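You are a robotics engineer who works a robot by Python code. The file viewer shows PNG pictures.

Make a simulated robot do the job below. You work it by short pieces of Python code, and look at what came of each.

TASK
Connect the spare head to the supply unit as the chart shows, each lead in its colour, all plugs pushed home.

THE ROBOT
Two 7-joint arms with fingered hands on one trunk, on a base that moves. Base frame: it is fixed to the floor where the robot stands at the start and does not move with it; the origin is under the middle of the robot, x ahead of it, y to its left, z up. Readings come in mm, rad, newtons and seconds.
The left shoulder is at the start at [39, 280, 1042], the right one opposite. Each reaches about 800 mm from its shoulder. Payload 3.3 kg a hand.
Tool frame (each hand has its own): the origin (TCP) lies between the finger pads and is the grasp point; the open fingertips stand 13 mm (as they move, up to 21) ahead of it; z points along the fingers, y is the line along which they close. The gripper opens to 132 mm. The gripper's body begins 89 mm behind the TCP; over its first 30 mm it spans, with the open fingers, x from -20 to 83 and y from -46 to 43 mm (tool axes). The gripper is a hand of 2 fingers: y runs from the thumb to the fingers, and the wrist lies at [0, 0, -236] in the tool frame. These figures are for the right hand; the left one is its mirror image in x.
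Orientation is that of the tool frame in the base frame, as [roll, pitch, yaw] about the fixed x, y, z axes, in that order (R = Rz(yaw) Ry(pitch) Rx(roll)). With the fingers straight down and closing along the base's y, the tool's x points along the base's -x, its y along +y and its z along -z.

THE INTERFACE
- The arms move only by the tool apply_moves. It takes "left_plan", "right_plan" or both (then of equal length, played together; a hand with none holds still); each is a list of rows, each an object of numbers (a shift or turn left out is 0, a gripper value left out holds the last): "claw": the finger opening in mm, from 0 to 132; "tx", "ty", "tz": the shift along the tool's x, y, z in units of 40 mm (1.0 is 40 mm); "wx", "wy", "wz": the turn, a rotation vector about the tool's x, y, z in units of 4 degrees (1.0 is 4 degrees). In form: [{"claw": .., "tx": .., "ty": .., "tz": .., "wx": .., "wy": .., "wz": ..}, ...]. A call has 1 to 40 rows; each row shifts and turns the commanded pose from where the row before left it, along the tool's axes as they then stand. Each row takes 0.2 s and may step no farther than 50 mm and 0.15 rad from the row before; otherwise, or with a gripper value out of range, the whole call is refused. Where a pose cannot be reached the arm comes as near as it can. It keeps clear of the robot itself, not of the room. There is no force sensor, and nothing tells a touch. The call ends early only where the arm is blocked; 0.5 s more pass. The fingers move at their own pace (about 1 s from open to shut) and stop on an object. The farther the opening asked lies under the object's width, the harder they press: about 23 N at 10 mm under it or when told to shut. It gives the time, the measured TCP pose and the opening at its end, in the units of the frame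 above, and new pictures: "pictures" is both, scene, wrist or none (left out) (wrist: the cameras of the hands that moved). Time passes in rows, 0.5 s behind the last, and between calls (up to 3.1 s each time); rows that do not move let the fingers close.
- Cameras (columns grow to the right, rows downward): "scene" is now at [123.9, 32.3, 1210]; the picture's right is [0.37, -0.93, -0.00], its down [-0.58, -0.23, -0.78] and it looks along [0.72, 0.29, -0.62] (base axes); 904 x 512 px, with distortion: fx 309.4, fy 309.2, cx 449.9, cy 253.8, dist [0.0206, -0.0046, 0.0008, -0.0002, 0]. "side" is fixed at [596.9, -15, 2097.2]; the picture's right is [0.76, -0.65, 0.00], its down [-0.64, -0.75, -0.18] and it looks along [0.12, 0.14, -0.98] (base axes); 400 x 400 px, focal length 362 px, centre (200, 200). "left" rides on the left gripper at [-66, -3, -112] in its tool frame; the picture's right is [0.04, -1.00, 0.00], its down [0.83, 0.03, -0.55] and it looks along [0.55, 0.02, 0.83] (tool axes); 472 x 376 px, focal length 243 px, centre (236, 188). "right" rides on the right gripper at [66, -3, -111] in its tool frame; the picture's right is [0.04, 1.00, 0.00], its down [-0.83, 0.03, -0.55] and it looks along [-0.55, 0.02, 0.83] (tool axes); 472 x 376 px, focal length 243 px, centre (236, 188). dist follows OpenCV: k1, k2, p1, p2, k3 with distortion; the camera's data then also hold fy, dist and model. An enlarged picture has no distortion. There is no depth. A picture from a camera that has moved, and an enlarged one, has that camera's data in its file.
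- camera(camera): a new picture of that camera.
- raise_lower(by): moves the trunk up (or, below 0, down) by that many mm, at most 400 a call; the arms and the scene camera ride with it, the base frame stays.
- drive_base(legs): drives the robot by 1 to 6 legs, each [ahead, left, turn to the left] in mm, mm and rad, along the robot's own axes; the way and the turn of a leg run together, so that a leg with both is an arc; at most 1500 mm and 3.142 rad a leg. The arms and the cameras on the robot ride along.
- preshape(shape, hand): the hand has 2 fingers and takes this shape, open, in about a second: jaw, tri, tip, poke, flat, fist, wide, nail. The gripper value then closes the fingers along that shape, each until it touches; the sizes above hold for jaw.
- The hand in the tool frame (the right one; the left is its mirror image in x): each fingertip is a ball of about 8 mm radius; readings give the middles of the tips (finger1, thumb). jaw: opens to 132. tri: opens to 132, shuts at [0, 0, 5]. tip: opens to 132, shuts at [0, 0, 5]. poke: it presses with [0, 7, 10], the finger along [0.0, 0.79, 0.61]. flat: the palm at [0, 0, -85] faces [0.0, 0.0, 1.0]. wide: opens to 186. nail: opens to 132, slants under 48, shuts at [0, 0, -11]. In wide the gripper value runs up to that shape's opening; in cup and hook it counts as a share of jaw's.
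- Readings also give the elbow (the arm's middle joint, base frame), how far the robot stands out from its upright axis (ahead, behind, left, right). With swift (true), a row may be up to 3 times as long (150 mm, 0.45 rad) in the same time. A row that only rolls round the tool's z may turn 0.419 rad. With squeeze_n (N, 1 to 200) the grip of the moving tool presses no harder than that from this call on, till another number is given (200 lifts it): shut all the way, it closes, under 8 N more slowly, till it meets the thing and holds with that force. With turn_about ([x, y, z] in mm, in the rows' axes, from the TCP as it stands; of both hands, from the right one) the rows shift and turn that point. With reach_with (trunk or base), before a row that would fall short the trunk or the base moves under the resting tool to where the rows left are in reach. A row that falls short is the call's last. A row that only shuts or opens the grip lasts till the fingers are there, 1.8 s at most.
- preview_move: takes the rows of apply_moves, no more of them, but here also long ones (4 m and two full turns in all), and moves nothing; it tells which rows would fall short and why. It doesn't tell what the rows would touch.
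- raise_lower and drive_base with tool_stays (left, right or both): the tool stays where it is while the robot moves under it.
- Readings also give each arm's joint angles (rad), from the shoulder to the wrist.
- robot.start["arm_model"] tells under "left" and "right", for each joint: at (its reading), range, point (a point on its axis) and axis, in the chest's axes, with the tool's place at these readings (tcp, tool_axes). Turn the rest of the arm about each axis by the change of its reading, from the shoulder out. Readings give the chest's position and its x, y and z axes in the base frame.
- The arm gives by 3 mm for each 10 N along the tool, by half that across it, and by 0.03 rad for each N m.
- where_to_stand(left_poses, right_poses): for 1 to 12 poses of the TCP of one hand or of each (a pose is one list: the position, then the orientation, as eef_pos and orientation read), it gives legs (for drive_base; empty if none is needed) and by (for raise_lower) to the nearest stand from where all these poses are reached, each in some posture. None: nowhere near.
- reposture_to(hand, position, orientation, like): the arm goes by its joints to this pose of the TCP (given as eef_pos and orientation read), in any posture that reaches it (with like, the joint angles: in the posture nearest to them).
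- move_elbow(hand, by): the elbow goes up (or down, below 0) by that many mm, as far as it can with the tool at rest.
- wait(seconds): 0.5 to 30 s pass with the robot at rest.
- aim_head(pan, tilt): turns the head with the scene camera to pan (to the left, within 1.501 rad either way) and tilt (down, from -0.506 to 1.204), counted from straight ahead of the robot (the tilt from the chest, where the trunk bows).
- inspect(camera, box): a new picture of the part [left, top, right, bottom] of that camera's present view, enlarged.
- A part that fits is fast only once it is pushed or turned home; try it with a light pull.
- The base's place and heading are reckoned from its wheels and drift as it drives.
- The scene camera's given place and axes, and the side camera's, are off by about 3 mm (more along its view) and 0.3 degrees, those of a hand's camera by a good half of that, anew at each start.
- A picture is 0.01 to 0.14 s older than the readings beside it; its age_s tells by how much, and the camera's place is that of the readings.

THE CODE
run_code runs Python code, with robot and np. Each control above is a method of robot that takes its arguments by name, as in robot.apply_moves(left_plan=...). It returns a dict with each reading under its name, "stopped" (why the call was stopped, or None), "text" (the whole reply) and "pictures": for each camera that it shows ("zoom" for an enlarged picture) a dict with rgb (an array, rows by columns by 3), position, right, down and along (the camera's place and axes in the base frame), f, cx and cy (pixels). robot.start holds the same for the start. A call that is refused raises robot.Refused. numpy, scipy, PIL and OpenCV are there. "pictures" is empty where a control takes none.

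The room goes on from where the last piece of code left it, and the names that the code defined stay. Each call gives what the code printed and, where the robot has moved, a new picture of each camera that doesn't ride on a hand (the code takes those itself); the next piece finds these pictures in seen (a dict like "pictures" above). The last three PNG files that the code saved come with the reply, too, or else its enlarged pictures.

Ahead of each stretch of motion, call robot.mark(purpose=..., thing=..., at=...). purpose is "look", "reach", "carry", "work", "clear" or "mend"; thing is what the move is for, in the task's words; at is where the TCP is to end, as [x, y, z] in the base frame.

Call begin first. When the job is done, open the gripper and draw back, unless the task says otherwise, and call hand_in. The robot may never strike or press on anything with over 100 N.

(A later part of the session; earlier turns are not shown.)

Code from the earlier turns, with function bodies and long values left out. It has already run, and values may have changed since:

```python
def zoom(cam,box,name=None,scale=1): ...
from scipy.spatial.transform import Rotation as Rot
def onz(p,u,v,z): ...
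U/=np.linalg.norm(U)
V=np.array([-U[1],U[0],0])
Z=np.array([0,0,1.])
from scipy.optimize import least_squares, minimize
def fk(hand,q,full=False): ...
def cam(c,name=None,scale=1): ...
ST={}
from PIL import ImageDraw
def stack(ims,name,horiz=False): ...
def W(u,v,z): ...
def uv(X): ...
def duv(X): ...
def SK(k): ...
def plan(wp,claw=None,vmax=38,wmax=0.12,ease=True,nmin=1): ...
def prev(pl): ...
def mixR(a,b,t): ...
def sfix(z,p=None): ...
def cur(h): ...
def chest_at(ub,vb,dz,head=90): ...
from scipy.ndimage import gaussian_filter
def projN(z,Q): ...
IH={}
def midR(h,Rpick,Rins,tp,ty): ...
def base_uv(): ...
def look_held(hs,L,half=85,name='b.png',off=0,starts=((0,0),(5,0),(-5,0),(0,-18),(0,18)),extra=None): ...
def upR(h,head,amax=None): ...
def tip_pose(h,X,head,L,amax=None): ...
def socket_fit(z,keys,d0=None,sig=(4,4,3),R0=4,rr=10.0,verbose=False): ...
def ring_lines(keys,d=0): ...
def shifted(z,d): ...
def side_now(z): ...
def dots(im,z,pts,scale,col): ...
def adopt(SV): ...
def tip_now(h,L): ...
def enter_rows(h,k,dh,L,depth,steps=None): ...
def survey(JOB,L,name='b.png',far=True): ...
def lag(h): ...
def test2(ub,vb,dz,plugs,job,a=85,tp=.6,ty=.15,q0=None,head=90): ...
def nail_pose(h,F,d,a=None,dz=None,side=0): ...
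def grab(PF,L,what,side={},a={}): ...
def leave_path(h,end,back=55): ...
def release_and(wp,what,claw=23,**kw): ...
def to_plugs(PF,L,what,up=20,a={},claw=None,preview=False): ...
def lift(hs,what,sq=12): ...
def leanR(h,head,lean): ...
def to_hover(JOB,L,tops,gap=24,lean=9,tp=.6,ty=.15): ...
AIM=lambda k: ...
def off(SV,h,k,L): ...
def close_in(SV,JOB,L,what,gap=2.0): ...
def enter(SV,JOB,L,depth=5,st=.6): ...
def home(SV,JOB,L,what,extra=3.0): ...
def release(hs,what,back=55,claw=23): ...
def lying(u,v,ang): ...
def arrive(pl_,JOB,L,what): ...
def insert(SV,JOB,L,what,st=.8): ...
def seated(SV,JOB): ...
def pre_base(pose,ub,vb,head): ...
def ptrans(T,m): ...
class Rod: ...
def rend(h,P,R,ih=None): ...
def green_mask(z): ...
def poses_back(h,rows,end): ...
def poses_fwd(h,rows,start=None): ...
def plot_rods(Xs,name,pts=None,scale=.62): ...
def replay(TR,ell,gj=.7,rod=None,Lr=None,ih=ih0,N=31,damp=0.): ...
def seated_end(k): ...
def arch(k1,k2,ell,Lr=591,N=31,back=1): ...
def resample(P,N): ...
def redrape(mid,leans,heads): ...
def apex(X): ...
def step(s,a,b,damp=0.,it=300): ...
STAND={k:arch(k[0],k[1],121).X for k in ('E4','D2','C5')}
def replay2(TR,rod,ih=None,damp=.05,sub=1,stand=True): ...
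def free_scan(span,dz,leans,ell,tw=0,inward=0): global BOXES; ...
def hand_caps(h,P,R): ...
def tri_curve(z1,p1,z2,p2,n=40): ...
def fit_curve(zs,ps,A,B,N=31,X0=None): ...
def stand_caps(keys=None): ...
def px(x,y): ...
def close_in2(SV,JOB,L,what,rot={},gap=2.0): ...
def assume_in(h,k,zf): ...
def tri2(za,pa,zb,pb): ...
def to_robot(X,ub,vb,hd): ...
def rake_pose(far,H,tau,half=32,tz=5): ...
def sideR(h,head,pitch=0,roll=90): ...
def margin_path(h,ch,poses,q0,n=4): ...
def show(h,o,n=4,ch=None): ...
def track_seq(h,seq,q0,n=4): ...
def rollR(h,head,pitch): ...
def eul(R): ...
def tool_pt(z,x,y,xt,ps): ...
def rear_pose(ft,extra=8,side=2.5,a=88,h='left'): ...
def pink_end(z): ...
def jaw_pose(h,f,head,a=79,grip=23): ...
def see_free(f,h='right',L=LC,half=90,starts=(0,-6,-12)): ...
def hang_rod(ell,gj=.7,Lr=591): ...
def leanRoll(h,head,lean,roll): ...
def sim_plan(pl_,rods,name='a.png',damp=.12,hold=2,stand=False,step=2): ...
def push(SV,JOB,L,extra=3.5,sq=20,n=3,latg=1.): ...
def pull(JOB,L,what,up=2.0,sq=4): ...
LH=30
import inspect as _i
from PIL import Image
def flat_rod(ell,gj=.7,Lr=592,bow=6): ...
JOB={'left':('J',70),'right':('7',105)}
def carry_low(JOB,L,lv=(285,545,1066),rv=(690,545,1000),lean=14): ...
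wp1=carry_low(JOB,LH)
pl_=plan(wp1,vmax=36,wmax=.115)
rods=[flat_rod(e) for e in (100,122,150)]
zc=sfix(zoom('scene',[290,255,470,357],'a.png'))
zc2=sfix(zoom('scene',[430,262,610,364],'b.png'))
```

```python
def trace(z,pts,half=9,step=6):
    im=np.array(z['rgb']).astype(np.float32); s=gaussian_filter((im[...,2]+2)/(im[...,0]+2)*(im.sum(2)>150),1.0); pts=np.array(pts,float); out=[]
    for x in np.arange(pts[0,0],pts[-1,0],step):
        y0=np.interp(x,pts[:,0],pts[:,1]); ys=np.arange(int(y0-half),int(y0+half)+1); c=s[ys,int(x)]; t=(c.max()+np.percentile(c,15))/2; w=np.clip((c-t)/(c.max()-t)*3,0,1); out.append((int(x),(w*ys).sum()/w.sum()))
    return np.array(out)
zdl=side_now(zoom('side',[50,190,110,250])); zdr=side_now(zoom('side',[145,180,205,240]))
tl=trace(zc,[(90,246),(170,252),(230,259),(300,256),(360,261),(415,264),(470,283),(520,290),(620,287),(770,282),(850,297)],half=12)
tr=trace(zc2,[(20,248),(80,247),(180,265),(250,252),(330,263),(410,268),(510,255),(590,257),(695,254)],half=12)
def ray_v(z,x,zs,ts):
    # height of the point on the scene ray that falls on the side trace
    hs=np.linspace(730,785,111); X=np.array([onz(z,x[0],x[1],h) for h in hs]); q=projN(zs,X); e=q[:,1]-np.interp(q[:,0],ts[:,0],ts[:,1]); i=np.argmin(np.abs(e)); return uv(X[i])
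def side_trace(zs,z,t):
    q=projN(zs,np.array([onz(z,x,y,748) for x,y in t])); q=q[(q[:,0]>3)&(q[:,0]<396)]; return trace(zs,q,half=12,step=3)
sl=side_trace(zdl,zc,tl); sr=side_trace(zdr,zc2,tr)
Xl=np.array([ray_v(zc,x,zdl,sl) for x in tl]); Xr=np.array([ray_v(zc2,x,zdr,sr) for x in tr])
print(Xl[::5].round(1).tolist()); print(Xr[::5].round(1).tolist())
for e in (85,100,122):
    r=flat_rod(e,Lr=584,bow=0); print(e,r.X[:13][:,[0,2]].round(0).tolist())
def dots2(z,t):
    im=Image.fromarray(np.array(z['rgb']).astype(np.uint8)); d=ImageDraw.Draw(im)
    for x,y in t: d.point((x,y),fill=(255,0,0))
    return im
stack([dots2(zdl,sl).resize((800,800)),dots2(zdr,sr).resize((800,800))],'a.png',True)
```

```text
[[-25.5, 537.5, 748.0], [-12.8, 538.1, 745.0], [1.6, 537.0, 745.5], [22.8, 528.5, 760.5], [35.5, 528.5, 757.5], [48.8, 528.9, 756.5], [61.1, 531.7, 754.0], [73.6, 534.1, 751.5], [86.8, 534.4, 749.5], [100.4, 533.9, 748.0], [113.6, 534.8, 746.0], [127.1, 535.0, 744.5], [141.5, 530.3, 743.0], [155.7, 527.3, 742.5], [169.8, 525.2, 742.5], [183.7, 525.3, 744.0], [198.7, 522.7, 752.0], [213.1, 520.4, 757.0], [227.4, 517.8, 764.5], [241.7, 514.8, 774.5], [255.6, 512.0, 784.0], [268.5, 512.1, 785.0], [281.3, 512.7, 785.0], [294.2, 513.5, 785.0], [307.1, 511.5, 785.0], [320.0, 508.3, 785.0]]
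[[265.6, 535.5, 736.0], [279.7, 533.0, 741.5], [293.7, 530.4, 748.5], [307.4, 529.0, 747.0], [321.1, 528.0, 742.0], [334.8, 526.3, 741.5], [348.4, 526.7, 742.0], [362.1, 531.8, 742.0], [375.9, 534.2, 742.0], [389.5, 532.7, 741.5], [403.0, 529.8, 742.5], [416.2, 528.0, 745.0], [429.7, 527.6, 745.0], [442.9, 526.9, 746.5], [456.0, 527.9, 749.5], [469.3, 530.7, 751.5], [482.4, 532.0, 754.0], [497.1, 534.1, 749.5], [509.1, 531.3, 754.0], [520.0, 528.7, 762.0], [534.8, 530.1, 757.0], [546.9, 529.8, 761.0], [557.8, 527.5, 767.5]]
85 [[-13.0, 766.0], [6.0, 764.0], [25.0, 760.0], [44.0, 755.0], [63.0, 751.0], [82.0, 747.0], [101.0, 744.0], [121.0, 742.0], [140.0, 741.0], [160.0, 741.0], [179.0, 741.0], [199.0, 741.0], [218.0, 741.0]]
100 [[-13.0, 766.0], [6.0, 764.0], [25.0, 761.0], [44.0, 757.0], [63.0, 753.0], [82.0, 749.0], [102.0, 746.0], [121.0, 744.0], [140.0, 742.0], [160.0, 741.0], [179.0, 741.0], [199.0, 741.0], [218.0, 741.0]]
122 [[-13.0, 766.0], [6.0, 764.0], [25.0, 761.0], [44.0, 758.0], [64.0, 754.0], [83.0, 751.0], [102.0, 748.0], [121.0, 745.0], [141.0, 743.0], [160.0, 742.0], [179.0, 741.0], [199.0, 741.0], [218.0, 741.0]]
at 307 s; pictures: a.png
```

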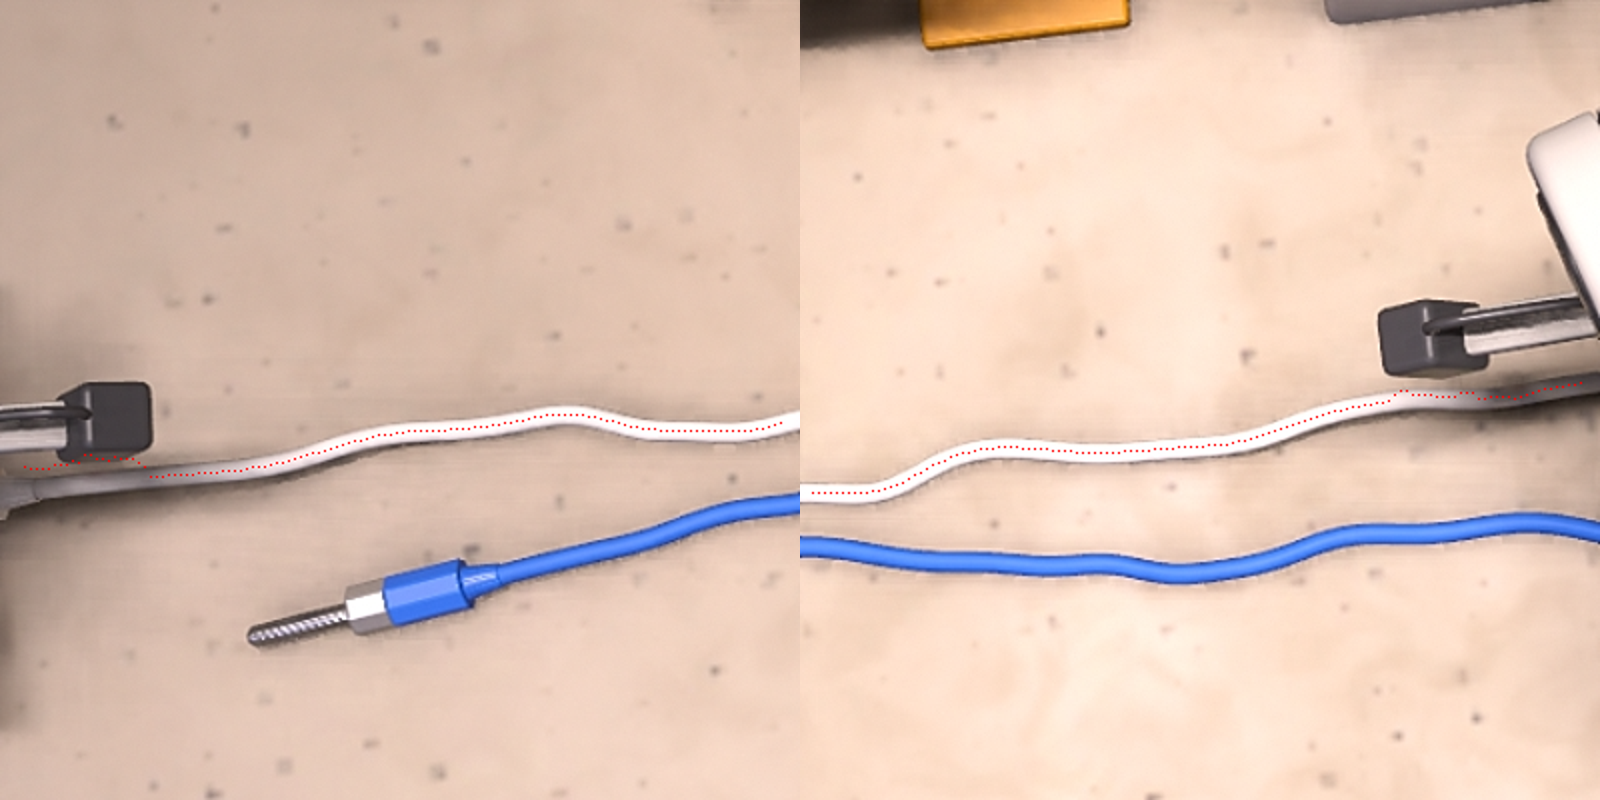

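```python
JOB={'left':('J',66),'right':('7',105)}
print(list(STAND))
PINK=np.array([(219,755,1033),(228,742,1085),(258,703,1104),(290,660,1098),(323,634,1086),(392,629,1052),(439,637,1035),(489,671,1016),(549,716,997),(583,748,960),(589.6,755.6,912)])
def build():
    P,R=cur('left'); Ru=leanR('left',58,12); hl=tip_pose('left',SK('J')+Z*14,66,LH)
    wl=[(P+Z*45+U*10+V*4,midR('left',R,Ru,.14,0)),(W(55,535,945),midR('left',R,Ru,.5,.2)),(W(150,560,1065),midR('left',R,Ru,.85,.7)),(W(245,605,1060),Ru),(W(312,662,1054),leanR('left',62,14)),(W(352,700,1056),leanR('left',66,16)),(W(360,702,1057),leanR('left',66,10)),hl]
    P,R=cur('right'); Rv=leanR('right',105,8); hr=tip_pose('right',SK('7')+Z*24,105,LH)
    wr=[(P+Z*45+U*4+V*6,mixR(R,Rv,.1)),(W(655,560,950),mixR(R,Rv,.42)),(W(725,625,1095),mixR(R,Rv,.75)),(W(790,690,1150),leanRoll('right',105,8,-8)),(W(800,745,1160),leanR('right',105,14)),(W(710,775,1150),leanR('right',105,16)),(W(600,735,1060),leanR('right',105,12)),hr]
    return {'left':wl,'right':wr}
wp1=build()
st0=(*base_uv()[:2],218,91.5)
for h in wp1: track_seq(h,[(st0,cur(h))]+[(st0,p) for p in wp1[h]],ST[h+'_joint angles'])
pl_=plan(wp1,vmax=38,wmax=.12); prev(pl_)
```

```text
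['E4', 'D2', 'C5']
Traceback (most recent call last):
  File "code187", line 13, in <module>
    for h in wp1: track_seq(h,[(st0,cur(h))]+[(st0,p) for p in wp1[h]],ST[h+'_joint angles'])
                  ~~~~~~~~~^^^^^^^^^^^^^^^^^^^^^^^^^^^^^^^^^^^^^^^^^^^^^^^^^^^^^^^^^^^^^^^^^^
  File "code123", line 7, in track_seq
    st=np.array(s0)*(1-t)+np.array(s1)*t; ch=chest_at(*st); o=track(h,ch,[p]*2,q)[-1]; q=o[0]; ms.append(o[1]); es.append(o[2])
       ~~~~~~~~^^^^
ValueError: setting an array element with a sequence. The requested array has an inhomogeneous shape after 1 dimensions. The detected shape was (4,) + inhomogeneous part.
at 307 s; pictures: none, as the robot has not moved
```

```python
print(base_uv())
st0=(317.6,136.5,218,91.5)
for h in wp1: track_seq(h,[(st0,cur(h))]+[(st0,p) for p in wp1[h]],ST[h+'_joint angles'])
pl_=plan(wp1,vmax=38,wmax=.12); prev(pl_)
```

```text
(array([317.62, 136.55]), np.float64(91.48018329189951))
   0 [-36. 529. 757.] [ 1.23  0.59 -1.81  1.2  -1.09 -0.19  2.17] m 0.33 e 0.0 elbow [-108.  385. 1163.]
   1 [-26. 533. 802.] [ 1.33  0.73 -1.81  1.33 -1.05  0.02  2.14] m 0.38 e 0.0 elbow [-143.  371. 1195.]
   2 [ 55. 535. 945.] [ 1.41  1.05 -1.59  1.72 -0.92  0.31  2.46] m 0.42 e 0.0 elbow [-206.  312. 1231.]
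   3 [ 150.  560. 1065.] [ 1.05  1.19 -1.26  2.26 -0.36 -0.24  2.94] m 0.06 e 0.3 elbow [-226.  263. 1201.]
   4 [ 245.  605. 1060.] [ 0.69  0.65 -1.23  2.17  0.28 -0.79  2.32] m 0.11 e 0.2 elbow [-123.  307. 1073.]
   5 [ 312.  662. 1054.] [ 0.79  0.33 -1.23  1.85  0.28 -0.88  2.3 ] m 0.41 e 0.0 elbow [ -37.  353. 1064.]
   6 [ 352.  700. 1056.] [ 0.87  0.12 -1.22  1.59  0.28 -0.92  2.31] m 0.52 e 0.0 elbow [  23.  376. 1075.]
   7 [ 360.  702. 1057.] [ 0.87  0.1  -1.34  1.53  0.48 -0.79  2.25] m 0.50 e 0.0 elbow [  29.  375. 1073.]
   8 [ 364.  708. 1054.] [ 0.85  0.07 -1.42  1.41  0.64 -0.6   2.23] m 0.47 e 0.0 elbow [  39.  369. 1067.]
   0 [588. 529. 757.] [ 0.26  0.03 -0.03  1.47 -0.25 -1.71  0.3 ] m 0.29 e 0.0 elbow [602. 262. 985.]
   1 [592. 535. 802.] [ 0.22 -0.07  0.16  1.69 -0.17 -1.79  0.16] m 0.21 e 0.1 elbow [579. 250. 982.]
   2 [655. 560. 950.] [ 0.47 -0.22  0.68  2.05  0.24 -2.09 -0.32] m -0.08 e 1.1 elbow [ 549.  309. 1011.]
   3 [ 725.  625. 1095.] [ 1.07 -0.21  1.25  1.99  0.07 -2.14 -0.17] m -0.15 e 2.2 elbow [ 557.  421. 1124.]
   4 [ 790.  690. 1150.] [ 1.39 -0.14  1.58  1.79  0.14 -1.86 -0.33] m -0.08 e 1.0 elbow [ 576.  451. 1202.]
   5 [ 800.  745. 1160.] [ 1.33 -0.05  1.34  1.51  0.22 -1.69 -0.05] m 0.19 e 0.1 elbow [ 602.  450. 1193.]
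   6 [ 710.  775. 1150.] [ 1.27 -0.29  1.21  1.6   0.35 -1.53 -0.06] m 0.11 e 0.1 elbow [ 532.  439. 1181.]
   7 [ 600.  735. 1060.] [ 1.78 -0.28  2.25  1.75  1.22 -1.25 -1.87] m -0.03 e 0.6 elbow [ 531.  448. 1298.]
   8 [569. 706. 945.] [ 1.4  -0.17  2.49  1.43  1.12 -1.59 -2.08] m 0.07 e 0.4 elbow [ 559.  445. 1184.]
rows 31 | right hand would fall short: row 7, 8, 9, 10, 11, 12, 17, 21 (row 7: joint 6 at its end (1 is at the shoulder); short by 19.0 mm and 0.052 rad; another posture of the arm reaches the last pose; with reach_with the robot looks for a place from which the rows are in reach)
left fingertips at the last pose, as now bent (base frame): [[655.0, 410.0, 1056.0], [670.0, 389.0, 1055.0]]
right fingertips at the last pose, as now bent (base frame): [[859.0, 288.0, 946.0], [834.0, 294.0, 946.0]]
at 307 s; pictures: scene, side
```

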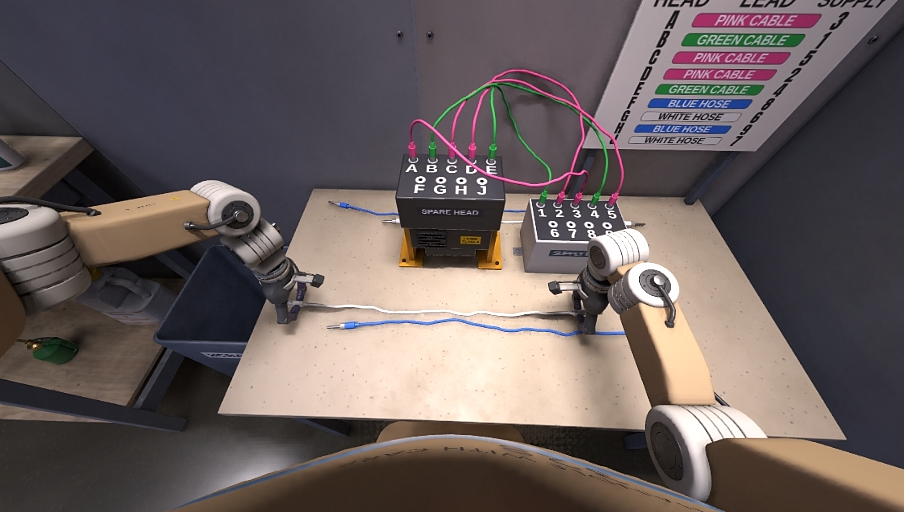

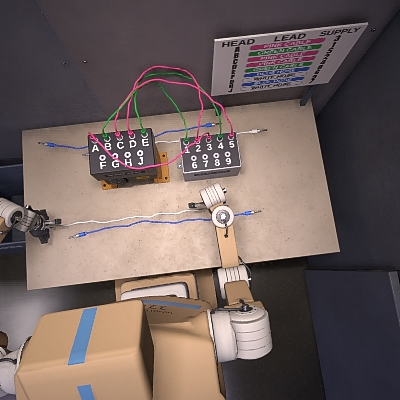

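```python
def rr(h,head,pitch,roll):
    """rollR turned about the fingers toward upright by roll degrees (90 = cable side up)"""
    R=rollR(h,head,pitch); return Rot.from_rotvec(R[:,2]*np.radians(roll)*(1 if h=='right' else -1)).as_matrix()@R
print(duv(rr('right',105,0,90)@IH['right'][1]),duv(rr('left',75,0,90)@IH['left'][1]))
def build():
    P,R=cur('left'); Ru=leanR('left',58,12); hl=tip_pose('left',SK('J')+Z*14,66,LH)
    wl=[(P+Z*45+U*12+V*4,midR('left',R,Ru,.12,0.03)),(W(45,540,940),midR('left',R,Ru,.45,.3)),(W(140,580,1075),midR('left',R,Ru,.8,.8)),(W(235,615,1068),Ru),(W(308,664,1054),leanR('left',62,14)),(W(352,700,1056),leanR('left',66,16)),(W(360,702,1057),leanR('left',66,10)),hl]
    P,R=cur('right'); hr=tip_pose('right',SK('7')+Z*24,105,LH)
    wr=[(P+Z*42+V*10,rr('right',92,76,2)),(W(625,575,930),rr('right',98,35,18)),(W(680,650,1090),rr('right',103,8,45)),(W(745,700,1150),rr('right',105,4,70)),(W(785,750,1160),leanR('right',105,10)),(W(710,775,1150),leanR('right',105,14)),(W(600,735,1060),leanR('right',105,11)),hr]
    return {'left':wl,'right':wr}
wp1=build()
for h in wp1: track_seq(h,[(st0,cur(h))]+[(st0,p) for p in wp1[h]],ST[h+'_joint angles'])
pl_=plan(wp1,vmax=38,wmax=.12); prev(pl_)
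```

```text
[-0.01  0.02 -1.  ] [ 0.01  0.   -1.  ]
   0 [-36. 529. 757.] [ 1.23  0.59 -1.81  1.2  -1.09 -0.19  2.17] m 0.33 e 0.0 elbow [-108.  385. 1163.]
   1 [-24. 533. 802.] [ 1.34  0.72 -1.82  1.34 -1.06 -0.01  2.2 ] m 0.38 e 0.0 elbow [-140.  374. 1195.]
   2 [ 45. 540. 940.] [ 1.43  1.05 -1.6   1.76 -0.94  0.21  2.57] m 0.41 e 0.0 elbow [-206.  312. 1234.]
   3 [ 140.  580. 1075.] [ 0.74  0.99 -0.63  2.24 -0.85 -0.37  3.07] m -0.06 e 1.2 elbow [-201.  276. 1146.]
   4 [ 235.  615. 1068.] [ 0.28  0.35 -0.52  2.16 -0.29 -0.78  2.18] m 0.03 e 0.6 elbow [-53. 245. 999.]
   5 [ 308.  664. 1054.] [ 0.43  0.08 -0.74  1.85  0.1  -0.83  1.85] m 0.42 e 0.0 elbow [  28.  286. 1002.]
   6 [ 352.  700. 1056.] [ 0.62 -0.05 -0.9   1.59  0.31 -0.85  1.85] m 0.35 e 0.0 elbow [  69.  329. 1031.]
   7 [ 360.  702. 1057.] [ 0.65 -0.01 -1.03  1.53  0.42 -0.7   1.92] m 0.37 e 0.0 elbow [  60.  334. 1034.]
   8 [ 364.  708. 1054.] [ 0.66 -0.01 -1.12  1.42  0.52 -0.49  1.97] m 0.39 e 0.0 elbow [  59.  334. 1035.]
   0 [588. 529. 757.] [ 0.26  0.03 -0.03  1.47 -0.25 -1.71  0.3 ] m 0.29 e 0.0 elbow [602. 262. 985.]
   1 [588. 539. 799.] [ 0.11 -0.03  0.09  1.79 -0.26 -1.64  0.18] m 0.30 e 0.0 elbow [589. 219. 974.]
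   2 [625. 575. 930.] [ 0.47 -0.52  0.71  2.18  1.51 -1.62 -2.11] m -0.12 e 3.3 elbow [ 465.  296. 1035.]
   3 [ 680.  650. 1090.] [ 0.92 -0.38  1.08  2.07  1.28 -1.97 -1.66] m -0.06 e 1.3 elbow [ 506.  391. 1098.]
   4 [ 745.  700. 1150.] [ 1.26 -0.2   1.33  1.79  0.93 -1.9  -1.08] m 0.05 e 0.3 elbow [ 559.  442. 1172.]
   5 [ 785.  750. 1160.] [ 1.37 -0.03  1.26  1.44  0.97 -1.67 -0.71] m 0.17 e 0.1 elbow [ 609.  452. 1205.]
   6 [ 710.  775. 1150.] [ 1.4  -0.23  1.25  1.5   1.05 -1.48 -0.76] m 0.17 e 0.1 elbow [ 550.  451. 1215.]
   7 [ 600.  735. 1060.] [ 1.77 -0.27  2.25  1.74  1.24 -1.27 -1.9 ] m 0.04 e 0.4 elbow [ 533.  449. 1295.]
   8 [569. 706. 945.] [ 1.4  -0.17  2.49  1.43  1.12 -1.59 -2.08] m 0.07 e 0.4 elbow [ 559.  445. 1184.]
rows 33 | left hand would fall short: row 15, 24 (row 15: joint 5, 7 at its end (1 is at the shoulder); short by 11.0 mm and 0.052 rad; another posture of the arm reaches the last pose; with reach_with the robot looks for a place from which the rows are in reach)
right hand would fall short: row 7, 8 (row 7: the arm would meet the robot's body; short by 13.0 mm and 0.052 rad; another posture of the arm reaches the last pose; with reach_with the robot looks for a place from which the rows are in reach)
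left fingertips at the last pose, as now bent (base frame): [[656.0, 410.0, 1056.0], [670.0, 390.0, 1055.0]]
right fingertips at the last pose, as now bent (base frame): [[859.0, 288.0, 946.0], [834.0, 294.0, 946.0]]
at 307 s; pictures: scene, side
```

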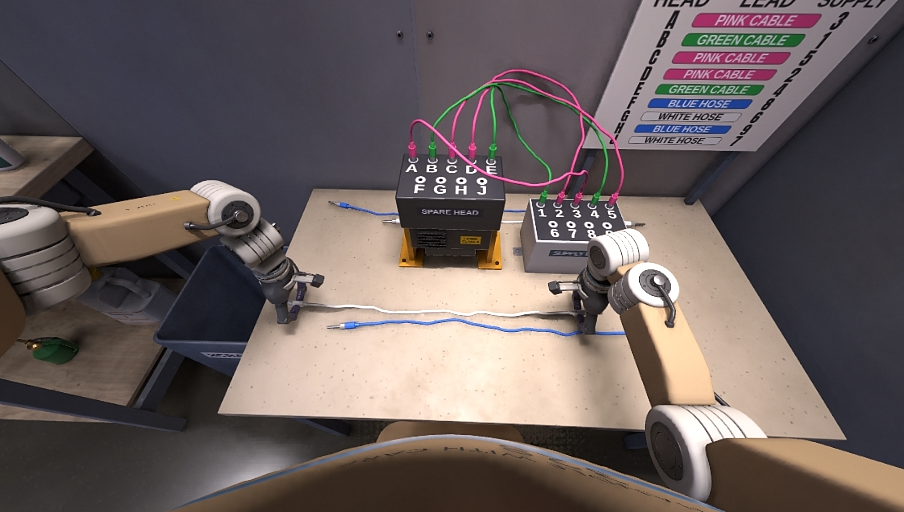

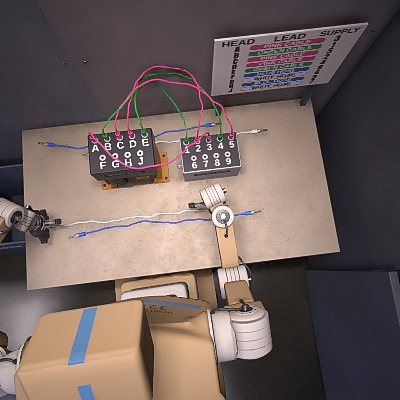

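```python
ch=chest_at(*st0); P,R=cur('right'); q=np.array(ST['right_joint angles'])
Pc=ch[1].T@(P-ch[0]); Rl=ch[1].T@R
for q3 in np.arange(0,-2.1,-.25):
    def f(x):
        p,r=fk('right',x); return np.r_[(p-Pc),200*Rot.from_matrix(r@Rl.T).as_rotvec(),(x[2]-q3)*100]
    q=least_squares(f,q).x; print(q.round(2),uv(ch[0]+ch[1]@fk('right',q,True)[2][3]).round())
hr=tip_pose('right',SK('7')+Z*24,105,LH)
for w in ([(P+Z*42+V*10-U*12,rr('right',96,78,0)),(W(545,570,930),rr('right',112,45,8)),(W(590,630,1080),rr('right',116,15,30)),(W(700,690,1150),rr('right',114,6,60))],
          [(P+Z*42+V*10-U*5,rr('right',100,78,0)),(W(580,570,930),rr('right',122,42,8)),(W(640,630,1080),rr('right',126,12,30)),(W(725,690,1150),rr('right',118,6,60))]):
    wr=w+[(W(785,750,1160),leanR('right',112,10)),(W(710,775,1150),leanR('right',108,14)),(W(600,735,1060),leanR('right',105,11)),hr]
    track_seq('right',[(st0,cur('right'))]+[(st0,p) for p in wr],ST['right_joint angles'])
    prev(plan({'right':wr},vmax=38,wmax=.12))
```

```text
[ 0.26  0.02 -0.    1.46 -0.34 -1.72  0.37] [601. 264. 986.]
[ 0.28  0.07 -0.25  1.45  0.44 -1.72 -0.18] [608. 267. 987.]
[ 0.46  0.05 -0.49  1.19  1.46 -1.75 -1.  ] [ 594.  311. 1008.]
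[ 0.7   0.04 -0.76  0.68  2.24 -2.11 -1.67] [ 583.  364. 1047.]
[ 0.75  0.05 -1.    0.52  2.27 -2.36 -1.6 ] [ 583.  372. 1055.]
[ 0.79  0.07 -1.25  0.43  2.27 -2.6  -1.49] [ 585.  376. 1059.]
[ 0.83  0.08 -1.5   0.36  2.29 -2.83 -1.38] [ 587.  378. 1061.]
[ 0.86  0.09 -1.75  0.31  2.32 -3.05 -1.26] [ 589.  380. 1062.]
[ 0.89  0.09 -1.99  0.26  2.37 -3.26 -1.13] [ 592.  381. 1064.]
   0 [588. 529. 757.] [ 0.26  0.03 -0.03  1.47 -0.25 -1.71  0.3 ] m 0.29 e 0.0 elbow [602. 262. 985.]
   1 [576. 539. 799.] [ 0.14 -0.05  0.09  1.76 -0.29 -1.68  0.11] m 0.30 e 0.0 elbow [583. 228. 976.]
   2 [545. 570. 930.] [ 0.13 -0.3   0.04  2.2   1.07 -1.61 -1.4 ] m 0.08 e 0.4 elbow [512. 223. 987.]
   3 [ 590.  630. 1080.] [ 0.61 -0.36  0.58  2.18  1.31 -2.02 -1.62] m -0.01 e 0.3 elbow [ 504.  336. 1043.]
   4 [ 700.  690. 1150.] [ 1.23 -0.27  1.32  1.84  0.67 -2.   -1.02] m -0.05 e 0.6 elbow [ 540.  436. 1165.]
   5 [ 785.  750. 1160.] [ 1.36  0.03  1.31  1.35  0.66 -1.76 -0.49] m 0.07 e 0.3 elbow [ 627.  451. 1203.]
   6 [ 710.  775. 1150.] [ 1.34 -0.22  1.21  1.5   0.83 -1.56 -0.54] m 0.19 e 0.1 elbow [ 553.  448. 1200.]
   7 [ 600.  735. 1060.] [ 1.76 -0.28  2.23  1.74  1.24 -1.28 -1.87] m 0.03 e 0.5 elbow [ 529.  449. 1292.]
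   8 [569. 706. 945.] [ 1.4  -0.17  2.49  1.43  1.12 -1.59 -2.08] m 0.07 e 0.4 elbow [ 559.  445. 1184.]
rows 33 | right hand would fall short: row 11, 12, 13, 25 (row 11: the arm would meet the robot's body; short by 10.0 mm and 0.035 rad; another posture of the arm reaches the last pose; with reach_with the robot looks for a place from which the rows are in reach)
right fingertips at the last pose, as now bent (base frame): [[859.0, 288.0, 946.0], [834.0, 294.0, 946.0]]
   0 [588. 529. 757.] [ 0.26  0.03 -0.03  1.47 -0.25 -1.71  0.3 ] m 0.29 e 0.0 elbow [602. 262. 985.]
   1 [583. 539. 799.] [ 0.15 -0.08  0.16  1.76 -0.32 -1.68  0.01] m 0.30 e 0.0 elbow [577. 229. 977.]
   2 [580. 570. 930.] [ 0.28 -0.27  0.34  2.1   1.16 -1.89 -1.83] m 0.07 e 0.2 elbow [526. 261. 994.]
   3 [ 640.  630. 1080.] [ 1.22 -0.39  1.62  1.98  0.14 -2.18 -1.42] m -0.17 e 2.6 elbow [ 506.  424. 1160.]
   4 [ 725.  690. 1150.] [ 1.42 -0.17  1.67  1.73  0.04 -2.03 -0.73] m -0.15 e 2.1 elbow [ 569.  452. 1210.]
   5 [ 785.  750. 1160.] [ 1.39 -0.01  1.45  1.4   0.22 -1.75 -0.17] m 0.05 e 0.3 elbow [ 616.  452. 1205.]
   6 [ 710.  775. 1150.] [ 1.32 -0.26  1.29  1.56  0.34 -1.57 -0.14] m 0.14 e 0.1 elbow [ 540.  444. 1191.]
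   7 [ 600.  735. 1060.] [ 1.75 -0.29  2.22  1.74  1.23 -1.29 -1.86] m -0.02 e 0.5 elbow [ 527.  448. 1291.]
   8 [569. 706. 945.] [ 1.4  -0.17  2.49  1.43  1.12 -1.59 -2.08] m 0.07 e 0.4 elbow [ 559.  445. 1184.]
rows 35 | right hand would fall short: row 11, 12, 13, 14, 15, 16, 17, 25, 26, 27, 28, 29, 30, 31, 32, 33 (row 11: the arm would meet the robot's body; short by 32.0 mm and 0.105 rad; another posture of the arm reaches the last pose; with reach_with the robot looks for a place from which the rows are in reach)
right fingertips at the last pose, as now bent (base frame): [[858.0, 288.0, 946.0], [834.0, 294.0, 946.0]]
at 307 s; pictures: scene, side
```

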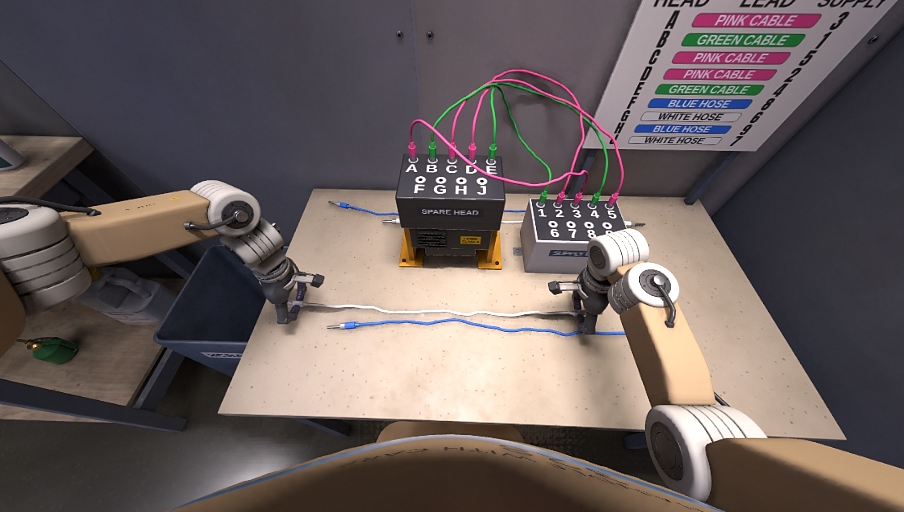

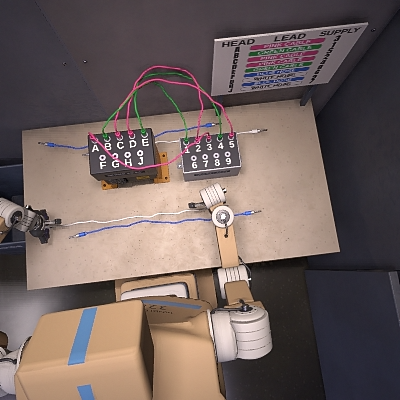

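```python
P,R=cur('right')
tail=[(W(770,750,1155),leanR('right',108,10)),(W(700,775,1150),leanR('right',106,14)),(W(600,735,1060),leanR('right',105,11)),hr]
C={
'a':[(P+Z*35+V*12,rr('right',90,70,0)),(W(585,575,860),rr('right',93,25,0)),(W(590,610,990),rr('right',102,0,25)),(W(680,685,1125),rr('right',110,2,62))],
'b':[(P+Z*35+V*12-U*8,rr('right',90,70,0)),(W(550,570,850),rr('right',96,25,0)),(W(560,600,980),rr('right',106,0,30)),(W(670,685,1125),rr('right',112,2,68))],
'c':[(P+Z*35+V*12-U*8,rr('right',88,68,0)),(W(555,570,830),rr('right',90,20,0)),(W(570,595,950),rr('right',104,0,45)),(W(670,680,1115),rr('right',112,2,80))],
}
for k,w in C.items():
    wr=w+tail; print(k)
    track_seq('right',[(st0,cur('right'))]+[(st0,p) for p in wr],ST['right_joint angles'],n=6)
    prev(plan({'right':wr},vmax=38,wmax=.12))
```

```text
a
   0 [588. 529. 757.] [ 0.26  0.03 -0.03  1.47 -0.24 -1.71  0.3 ] m 0.29 e 0.0 elbow [602. 262. 985.]
   1 [588. 541. 792.] [ 0.03  0.02  0.04  1.84 -0.26 -1.49  0.25] m 0.32 e 0.0 elbow [602. 196. 971.]
   2 [585. 575. 860.] [-0.32  0.19 -0.16  1.96  0.14 -0.48  0.13] m 0.46 e 0.0 elbow [649.  98. 982.]
   3 [590. 610. 990.] [-0.28  0.3  -0.03  2.01 -0.06 -0.1   0.72] m 0.49 e 0.0 elbow [684. 112. 987.]
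   4 [ 680.  685. 1125.] [ 0.11  0.71  0.24  1.93 -0.57 -0.18  1.97] m 0.45 e 0.0 elbow [ 791.  217. 1049.]
   5 [ 770.  750. 1155.] [ 0.58  0.86  0.14  1.44 -0.91 -0.15  2.48] m 0.53 e 0.0 elbow [ 817.  295. 1118.]
   6 [ 700.  775. 1150.] [ 0.69  0.71  0.02  1.54 -0.9  -0.44  2.54] m 0.47 e 0.0 elbow [ 784.  330. 1107.]
   7 [ 600.  735. 1060.] [ 0.31  0.46 -0.05  1.83 -0.46 -0.57  2.24] m 0.48 e 0.0 elbow [ 724.  271. 1020.]
   8 [569. 706. 945.] [ 0.08  0.28 -0.14  1.57 -0.12 -0.04  1.86] m 0.68 e 0.0 elbow [673. 213. 983.]
rows 36 | every row is in reach
right fingertips at the last pose, as now bent (base frame): [[859.0, 288.0, 946.0], [834.0, 293.0, 946.0]]
b
   0 [588. 529. 757.] [ 0.26  0.03 -0.03  1.47 -0.24 -1.71  0.3 ] m 0.29 e 0.0 elbow [602. 262. 985.]
   1 [580. 541. 792.] [ 0.03  0.03  0.    1.83 -0.25 -1.49  0.28] m 0.32 e 0.0 elbow [605. 197. 971.]
   2 [550. 570. 850.] [-0.29  0.24 -0.32  1.92  0.25 -0.45  0.13] m 0.49 e 0.0 elbow [658. 104. 982.]
   3 [560. 600. 980.] [-0.28  0.37 -0.16  2.    0.02 -0.06  0.82] m 0.51 e 0.0 elbow [699. 113. 992.]
   4 [ 670.  685. 1125.] [ 0.11  0.79  0.16  1.92 -0.5  -0.14  2.12] m 0.45 e 0.0 elbow [ 805.  216. 1062.]
   5 [ 770.  750. 1155.] [ 0.58  0.91  0.07  1.46 -0.84 -0.11  2.53] m 0.47 e 0.0 elbow [ 825.  289. 1126.]
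   6 [ 700.  775. 1150.] [ 0.7   0.74 -0.02  1.55 -0.87 -0.42  2.56] m 0.44 e 0.0 elbow [ 790.  327. 1112.]
   7 [ 600.  735. 1060.] [ 0.32  0.49 -0.08  1.84 -0.44 -0.56  2.27] m 0.46 e 0.0 elbow [ 731.  271. 1023.]
   8 [569. 706. 945.] [ 0.08  0.31 -0.18  1.57 -0.08 -0.04  1.88] m 0.70 e 0.0 elbow [679. 214. 985.]
rows 36 | every row is in reach
right fingertips at the last pose, as now bent (base frame): [[859.0, 288.0, 946.0], [835.0, 294.0, 946.0]]
c
   0 [588. 529. 757.] [ 0.26  0.03 -0.03  1.47 -0.24 -1.71  0.3 ] m 0.29 e 0.0 elbow [602. 262. 985.]
   1 [580. 541. 792.] [ 0.    0.08 -0.06  1.85 -0.22 -1.45  0.35] m 0.32 e 0.0 elbow [617. 190. 971.]
   2 [555. 570. 830.] [-0.22  0.29 -0.57  1.75  0.58 -0.26  0.2 ] m 0.57 e 0.0 elbow [668. 122. 981.]
   3 [570. 595. 950.] [-0.26  0.49 -0.36  1.9   0.27  0.03  1.14] m 0.61 e 0.0 elbow [ 726.  122. 1003.]
   4 [ 670.  680. 1115.] [ 0.05  0.94  0.    1.94 -0.26 -0.1   2.4 ] m 0.49 e 0.0 elbow [ 831.  205. 1090.]
   5 [ 770.  750. 1155.] [ 0.57  1.   -0.06  1.48 -0.72 -0.05  2.62] m 0.38 e 0.0 elbow [ 839.  279. 1141.]
   6 [ 700.  775. 1150.] [ 0.7   0.79 -0.09  1.56 -0.83 -0.39  2.6 ] m 0.39 e 0.0 elbow [ 798.  323. 1118.]
   7 [ 600.  735. 1060.] [ 0.32  0.54 -0.13  1.84 -0.4  -0.55  2.3 ] m 0.42 e 0.0 elbow [ 741.  271. 1029.]
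   8 [569. 706. 945.] [ 0.09  0.34 -0.24  1.57 -0.03 -0.04  1.92] m 0.69 e 0.0 elbow [688. 216. 988.]
rows 38 | every row is in reach
right fingertips at the last pose, as now bent (base frame): [[859.0, 288.0, 946.0], [835.0, 293.0, 946.0]]
at 307 s; pictures: scene, side
```

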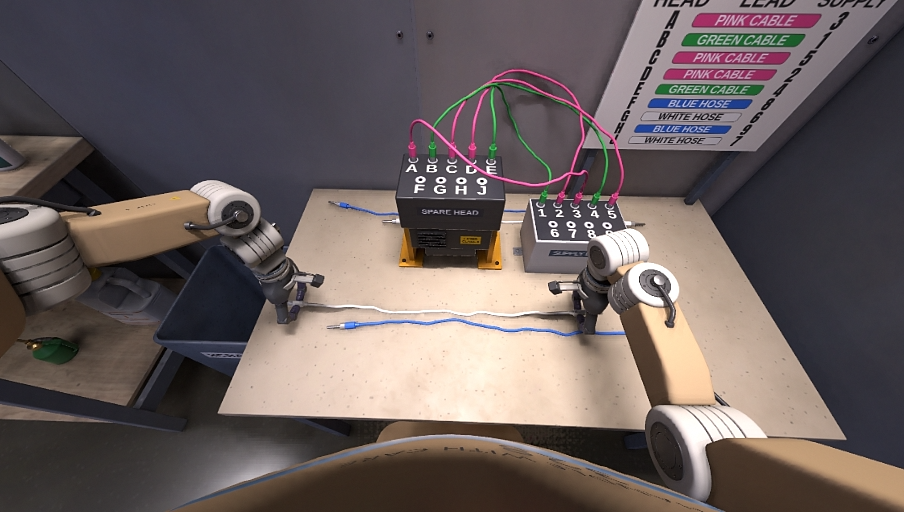

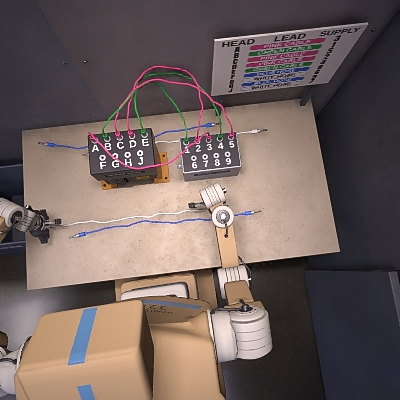

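```python
def build(lw,rw):
    P,R=cur('left'); Ru=leanR('left',58,12); hl=tip_pose('left',SK('J')+Z*14,66,LH)
    wl=[(P+Z*40+U*12+V*4,midR('left',R,Ru,.14,0)),(W(*lw[0]),midR('left',R,Ru,.4,.1)),(W(*lw[1]),midR('left',R,Ru,.72,.3)),(W(*lw[2]),midR('left',R,Ru,.95,.75)),(W(300,660,1055),leanR('left',60,14)),(W(350,700,1056),leanR('left',66,16)),(W(360,703,1057),leanR('left',66,10)),hl]
    P,R=cur('right'); hr=tip_pose('right',SK('7')+Z*24,105,LH)
    wr=[(P+Z*35+V*12,rr('right',90,70,0)),(W(*rw[0]),rr('right',93,25,0)),(W(*rw[1]),rr('right',102,0,22)),(W(*rw[2]),rr('right',110,2,55)),(W(*rw[3]),rr('right',110,8,75)),(W(*rw[4]),leanR('right',106,14)),(W(620,745,1090),leanR('right',105,12)),hr]
    return {'left':wl,'right':wr}
def sim2(pl_,rods,name='a.png',damp=.12,hold=2,stand=True,step=2,extra=PINK):
    TR2={h:poses_fwd(h,pl_[h+'_plan']) for h in ('left','right')}; ims=[]; outs=[]
    ex,_=resample(list(extra),40)
    for r in rods:
        r2,Xs=replay2({h:TR2[h]+TR2[h][-1:]*hold for h in TR2},r,damp=damp,sub=2,stand=stand); outs.append(Xs)
        s=[]
        for i,X in enumerate(Xs):
            Xd,_=resample(list(X),120); D=np.linalg.norm(Xd[:,None,:2]-ex[None,:,:2],axis=2); j,k=np.unravel_index(D.argmin(),D.shape)
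            if D[j,k]<12 and i%2==0: s.append((i,int(ex[k,0]),int(Xd[j,2]-ex[k,2])))
        print(r.ell,'twist %.0f'%np.degrees(r2.phi),'mid',[X[15].round(0).astype(int).tolist() for X in Xs[::4]],'\n   over pink',s)
        ims.append(plot_rods(Xs[::step]+Xs[-1:],None,np.vstack(list(STAND.values())+[ex])).crop((50,100,1400,600)))
    stack(ims,name); return outs
wp1=build([(10,535,900),(75,555,1060),(190,600,1095)],[(585,575,870),(610,610,1030),(700,675,1140),(790,725,1160),(770,775,1160)])
pl_=plan(wp1,vmax=42,wmax=.135); prev(pl_)
rods=[flat_rod(e) for e in (98,115)]
import time; t0=time.time(); outs=sim2(pl_,rods); print(time.time()-t0)
```

```text
rows 33 | every row is in reach
left fingertips at the last pose, as now bent (base frame): [[655.0, 409.0, 1056.0], [670.0, 389.0, 1056.0]]
right fingertips at the last pose, as now bent (base frame): [[859.0, 288.0, 946.0], [834.0, 293.0, 946.0]]
98 twist 10 mid [[277, 568, 741], [280, 536, 741], [283, 545, 779], [297, 561, 893], [371, 596, 1002], [506, 666, 1057], [575, 826, 1045], [493, 863, 983], [437, 859, 934]] 
   over pink [(18, 378, -5), (20, 482, 36), (22, 562, 61), (30, 578, 104), (32, 562, 26), (34, 562, 16)]
115 twist 25 mid [[277, 569, 741], [281, 537, 741], [283, 545, 782], [297, 560, 899], [370, 592, 1013], [502, 679, 1080], [555, 866, 1114], [501, 905, 1061], [492, 896, 1065]] 
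   over pink [(18, 365, 13), (20, 301, 48), (30, 590, 162), (32, 588, 98), (34, 584, 73)]
3.6499109268188477
at 307 s; pictures: scene, side, a.png
```

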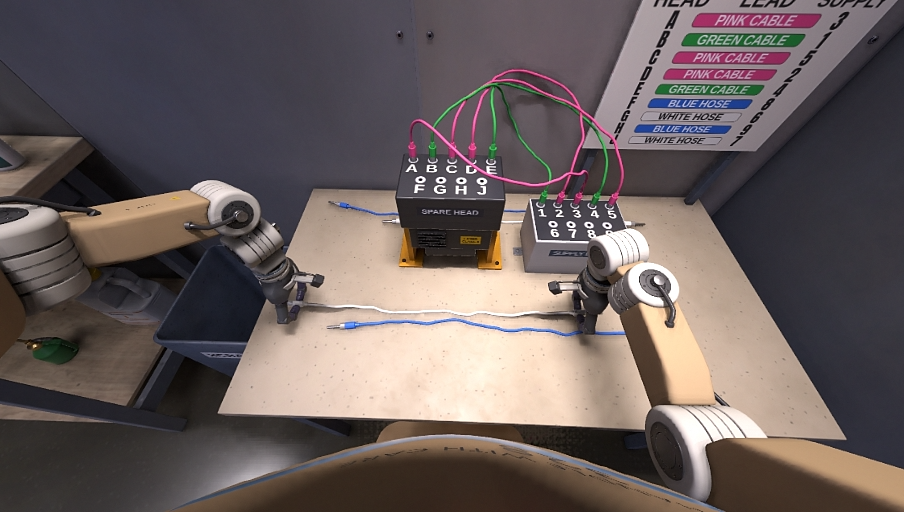

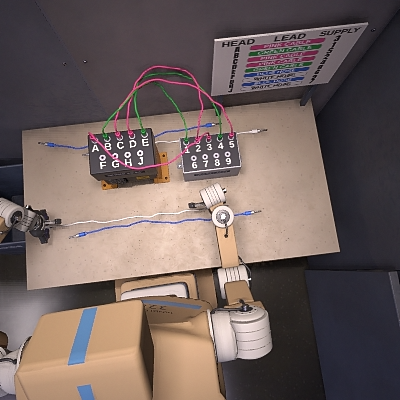

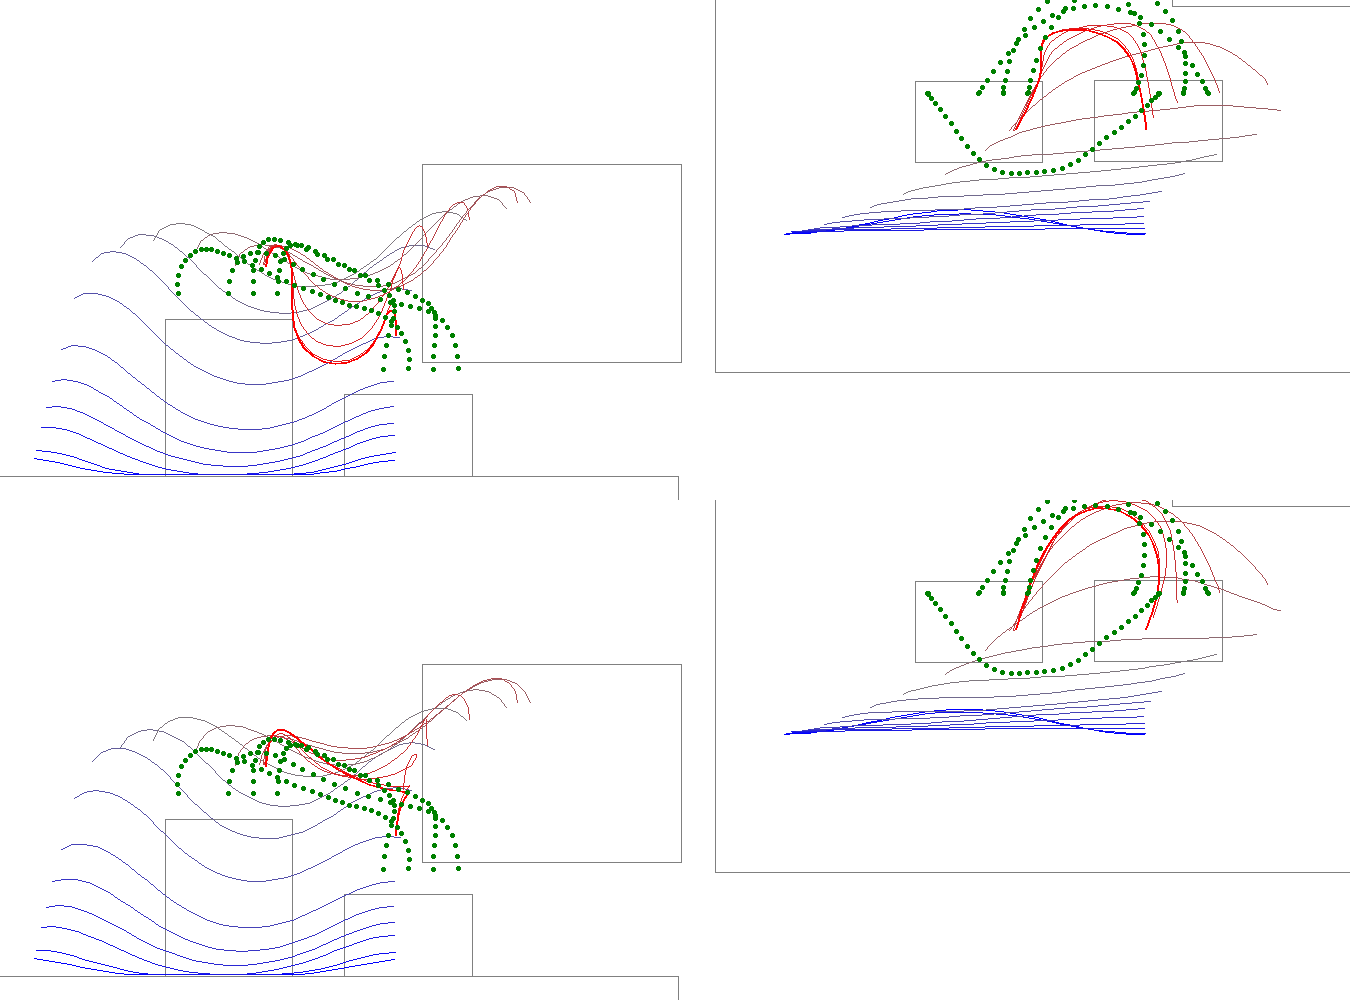

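```python
def build(lw,rw):
    P,R=cur('left'); Ru=leanR('left',58,10); hl=tip_pose('left',SK('J')+Z*24,66,LH)
    wl=[(P+Z*40+U*12+V*4,midR('left',R,Ru,.14,0)),(W(*lw[0]),midR('left',R,Ru,.4,.1)),(W(*lw[1]),midR('left',R,Ru,.72,.35)),(W(*lw[2]),midR('left',R,Ru,.95,.8)),(W(*lw[3]),leanR('left',62,12)),(W(*lw[4]),leanR('left',66,16)),(W(366,722,1120),leanR('left',66,12)),hl]
    P,R=cur('right'); hr=tip_pose('right',SK('7')+Z*24,105,LH)
    wr=[(P+Z*35+V*12,rr('right',90,70,0)),(W(*rw[0]),rr('right',93,25,0)),(W(*rw[1]),rr('right',102,0,22)),(W(*rw[2]),rr('right',110,2,55)),(W(*rw[3]),rr('right',110,8,78)),(W(*rw[4]),leanR('right',106,14)),(W(600,728,1050),leanR('right',105,12)),hr]
    return {'left':wl,'right':wr}
wp1=build([(10,535,900),(70,570,1075),(170,650,1190),(270,735,1205),(345,760,1185)],[(585,575,870),(605,612,1035),(675,685,1145),(730,760,1162),(680,780,1150)])
pl_=plan(wp1,vmax=42,wmax=.135); prev(pl_)
track_seq('left',[(st0,cur('left'))]+[(st0,p) for p in wp1['left']],ST['left_joint angles'],n=6)
outs=sim2(pl_,rods)
TRl=poses_fwd('left',pl_['left_plan']); TRr=poses_fwd('right',pl_['right_plan'])
print([int(np.linalg.norm(rend('left',*a)[0]-rend('right',*b)[0])) for a,b in zip(TRl,TRr)])
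print([uv(a[0]+a[1]@(IH['left'][0]+IH['left'][1]*LH)).round().astype(int).tolist() for a in TRl[14::2]])
print([uv(a[0]+a[1]@(IH['right'][0]+IH['right'][1]*LH)).round().astype(int).tolist() for a in TRr[14::2]])
```

```text
rows 31 | every row is in reach
left fingertips at the last pose, as now bent (base frame): [[656.0, 410.0, 1066.0], [670.0, 390.0, 1066.0]]
right fingertips at the last pose, as now bent (base frame): [[859.0, 288.0, 946.0], [834.0, 294.0, 946.0]]
   0 [-36. 529. 757.] [ 1.25  0.58 -1.85  1.21 -1.07 -0.17  2.19] m 0.33 e 0.0 elbow [-107.  387. 1167.]
   1 [-24. 533. 797.] [ 1.34  0.72 -1.86  1.32 -1.01  0.04  2.16] m 0.40 e 0.0 elbow [-141.  374. 1196.]
   2 [ 10. 535. 900.] [ 1.46  0.97 -1.75  1.53 -0.96  0.35  2.24] m 0.46 e 0.0 elbow [-193.  329. 1232.]
   3 [  70.  570. 1075.] [ 1.47  1.2  -1.44  1.8  -0.74  0.5   2.71] m 0.29 e 0.0 elbow [-228.  275. 1249.]
   4 [ 170.  650. 1190.] [ 0.81  0.54 -0.21  2.01 -1.18 -0.41  2.94] m 0.05 e 0.4 elbow [-114.  346. 1104.]
   5 [ 270.  735. 1205.] [ 0.89  0.1  -0.45  1.73 -0.62 -0.97  2.45] m 0.10 e 0.3 elbow [  15.  389. 1093.]
   6 [ 345.  760. 1185.] [ 1.06 -0.03 -0.78  1.45 -0.26 -1.    2.41] m 0.37 e 0.0 elbow [  58.  412. 1131.]
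   7 [ 366.  722. 1120.] [ 0.98  0.07 -1.17  1.55  0.2  -0.93  2.37] m 0.40 e 0.0 elbow [  37.  397. 1104.]
   8 [ 364.  708. 1064.] [ 0.89  0.08 -1.45  1.43  0.64 -0.64  2.26] m 0.48 e 0.0 elbow [  35.  376. 1075.]
98 twist 13 mid [[277, 568, 741], [280, 536, 741], [283, 545, 780], [296, 566, 897], [346, 611, 1039], [440, 697, 1108], [497, 892, 1076], [451, 866, 975], [433, 859, 943]] 
   over pink [(18, 301, 59), (20, 530, 116), (28, 584, 118), (30, 562, 27), (32, 562, 16)]
115 twist -48 mid [[277, 569, 741], [281, 537, 741], [283, 545, 783], [295, 564, 904], [344, 606, 1053], [441, 661, 1140], [518, 600, 1220], [491, 525, 1150], [449, 505, 1047]] 
   over pink [(18, 434, 71), (20, 263, 162), (22, 447, 165), (24, 434, 217), (26, 406, 196), (28, 378, 142), (30, 365, 91), (32, 365, 77)]
[580, 580, 578, 574, 570, 566, 562, 557, 551, 546, 540, 535, 530, 525, 518, 513, 510, 507, 504, 496, 488, 476, 448, 390, 329, 293, 267, 248, 238, 235, 237, 240]
[[37, 557, 1041], [86, 585, 1100], [144, 625, 1141], [206, 676, 1154], [273, 720, 1158], [339, 737, 1136], [355, 714, 1097], [359, 698, 1055], [359, 695, 1021]]
[[653, 615, 1016], [674, 645, 1065], [701, 680, 1100], [731, 721, 1109], [741, 752, 1112], [678, 759, 1099], [627, 727, 1041], [590, 703, 970], [571, 696, 907]]
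at 307 s; pictures: scene, side, a.png
```

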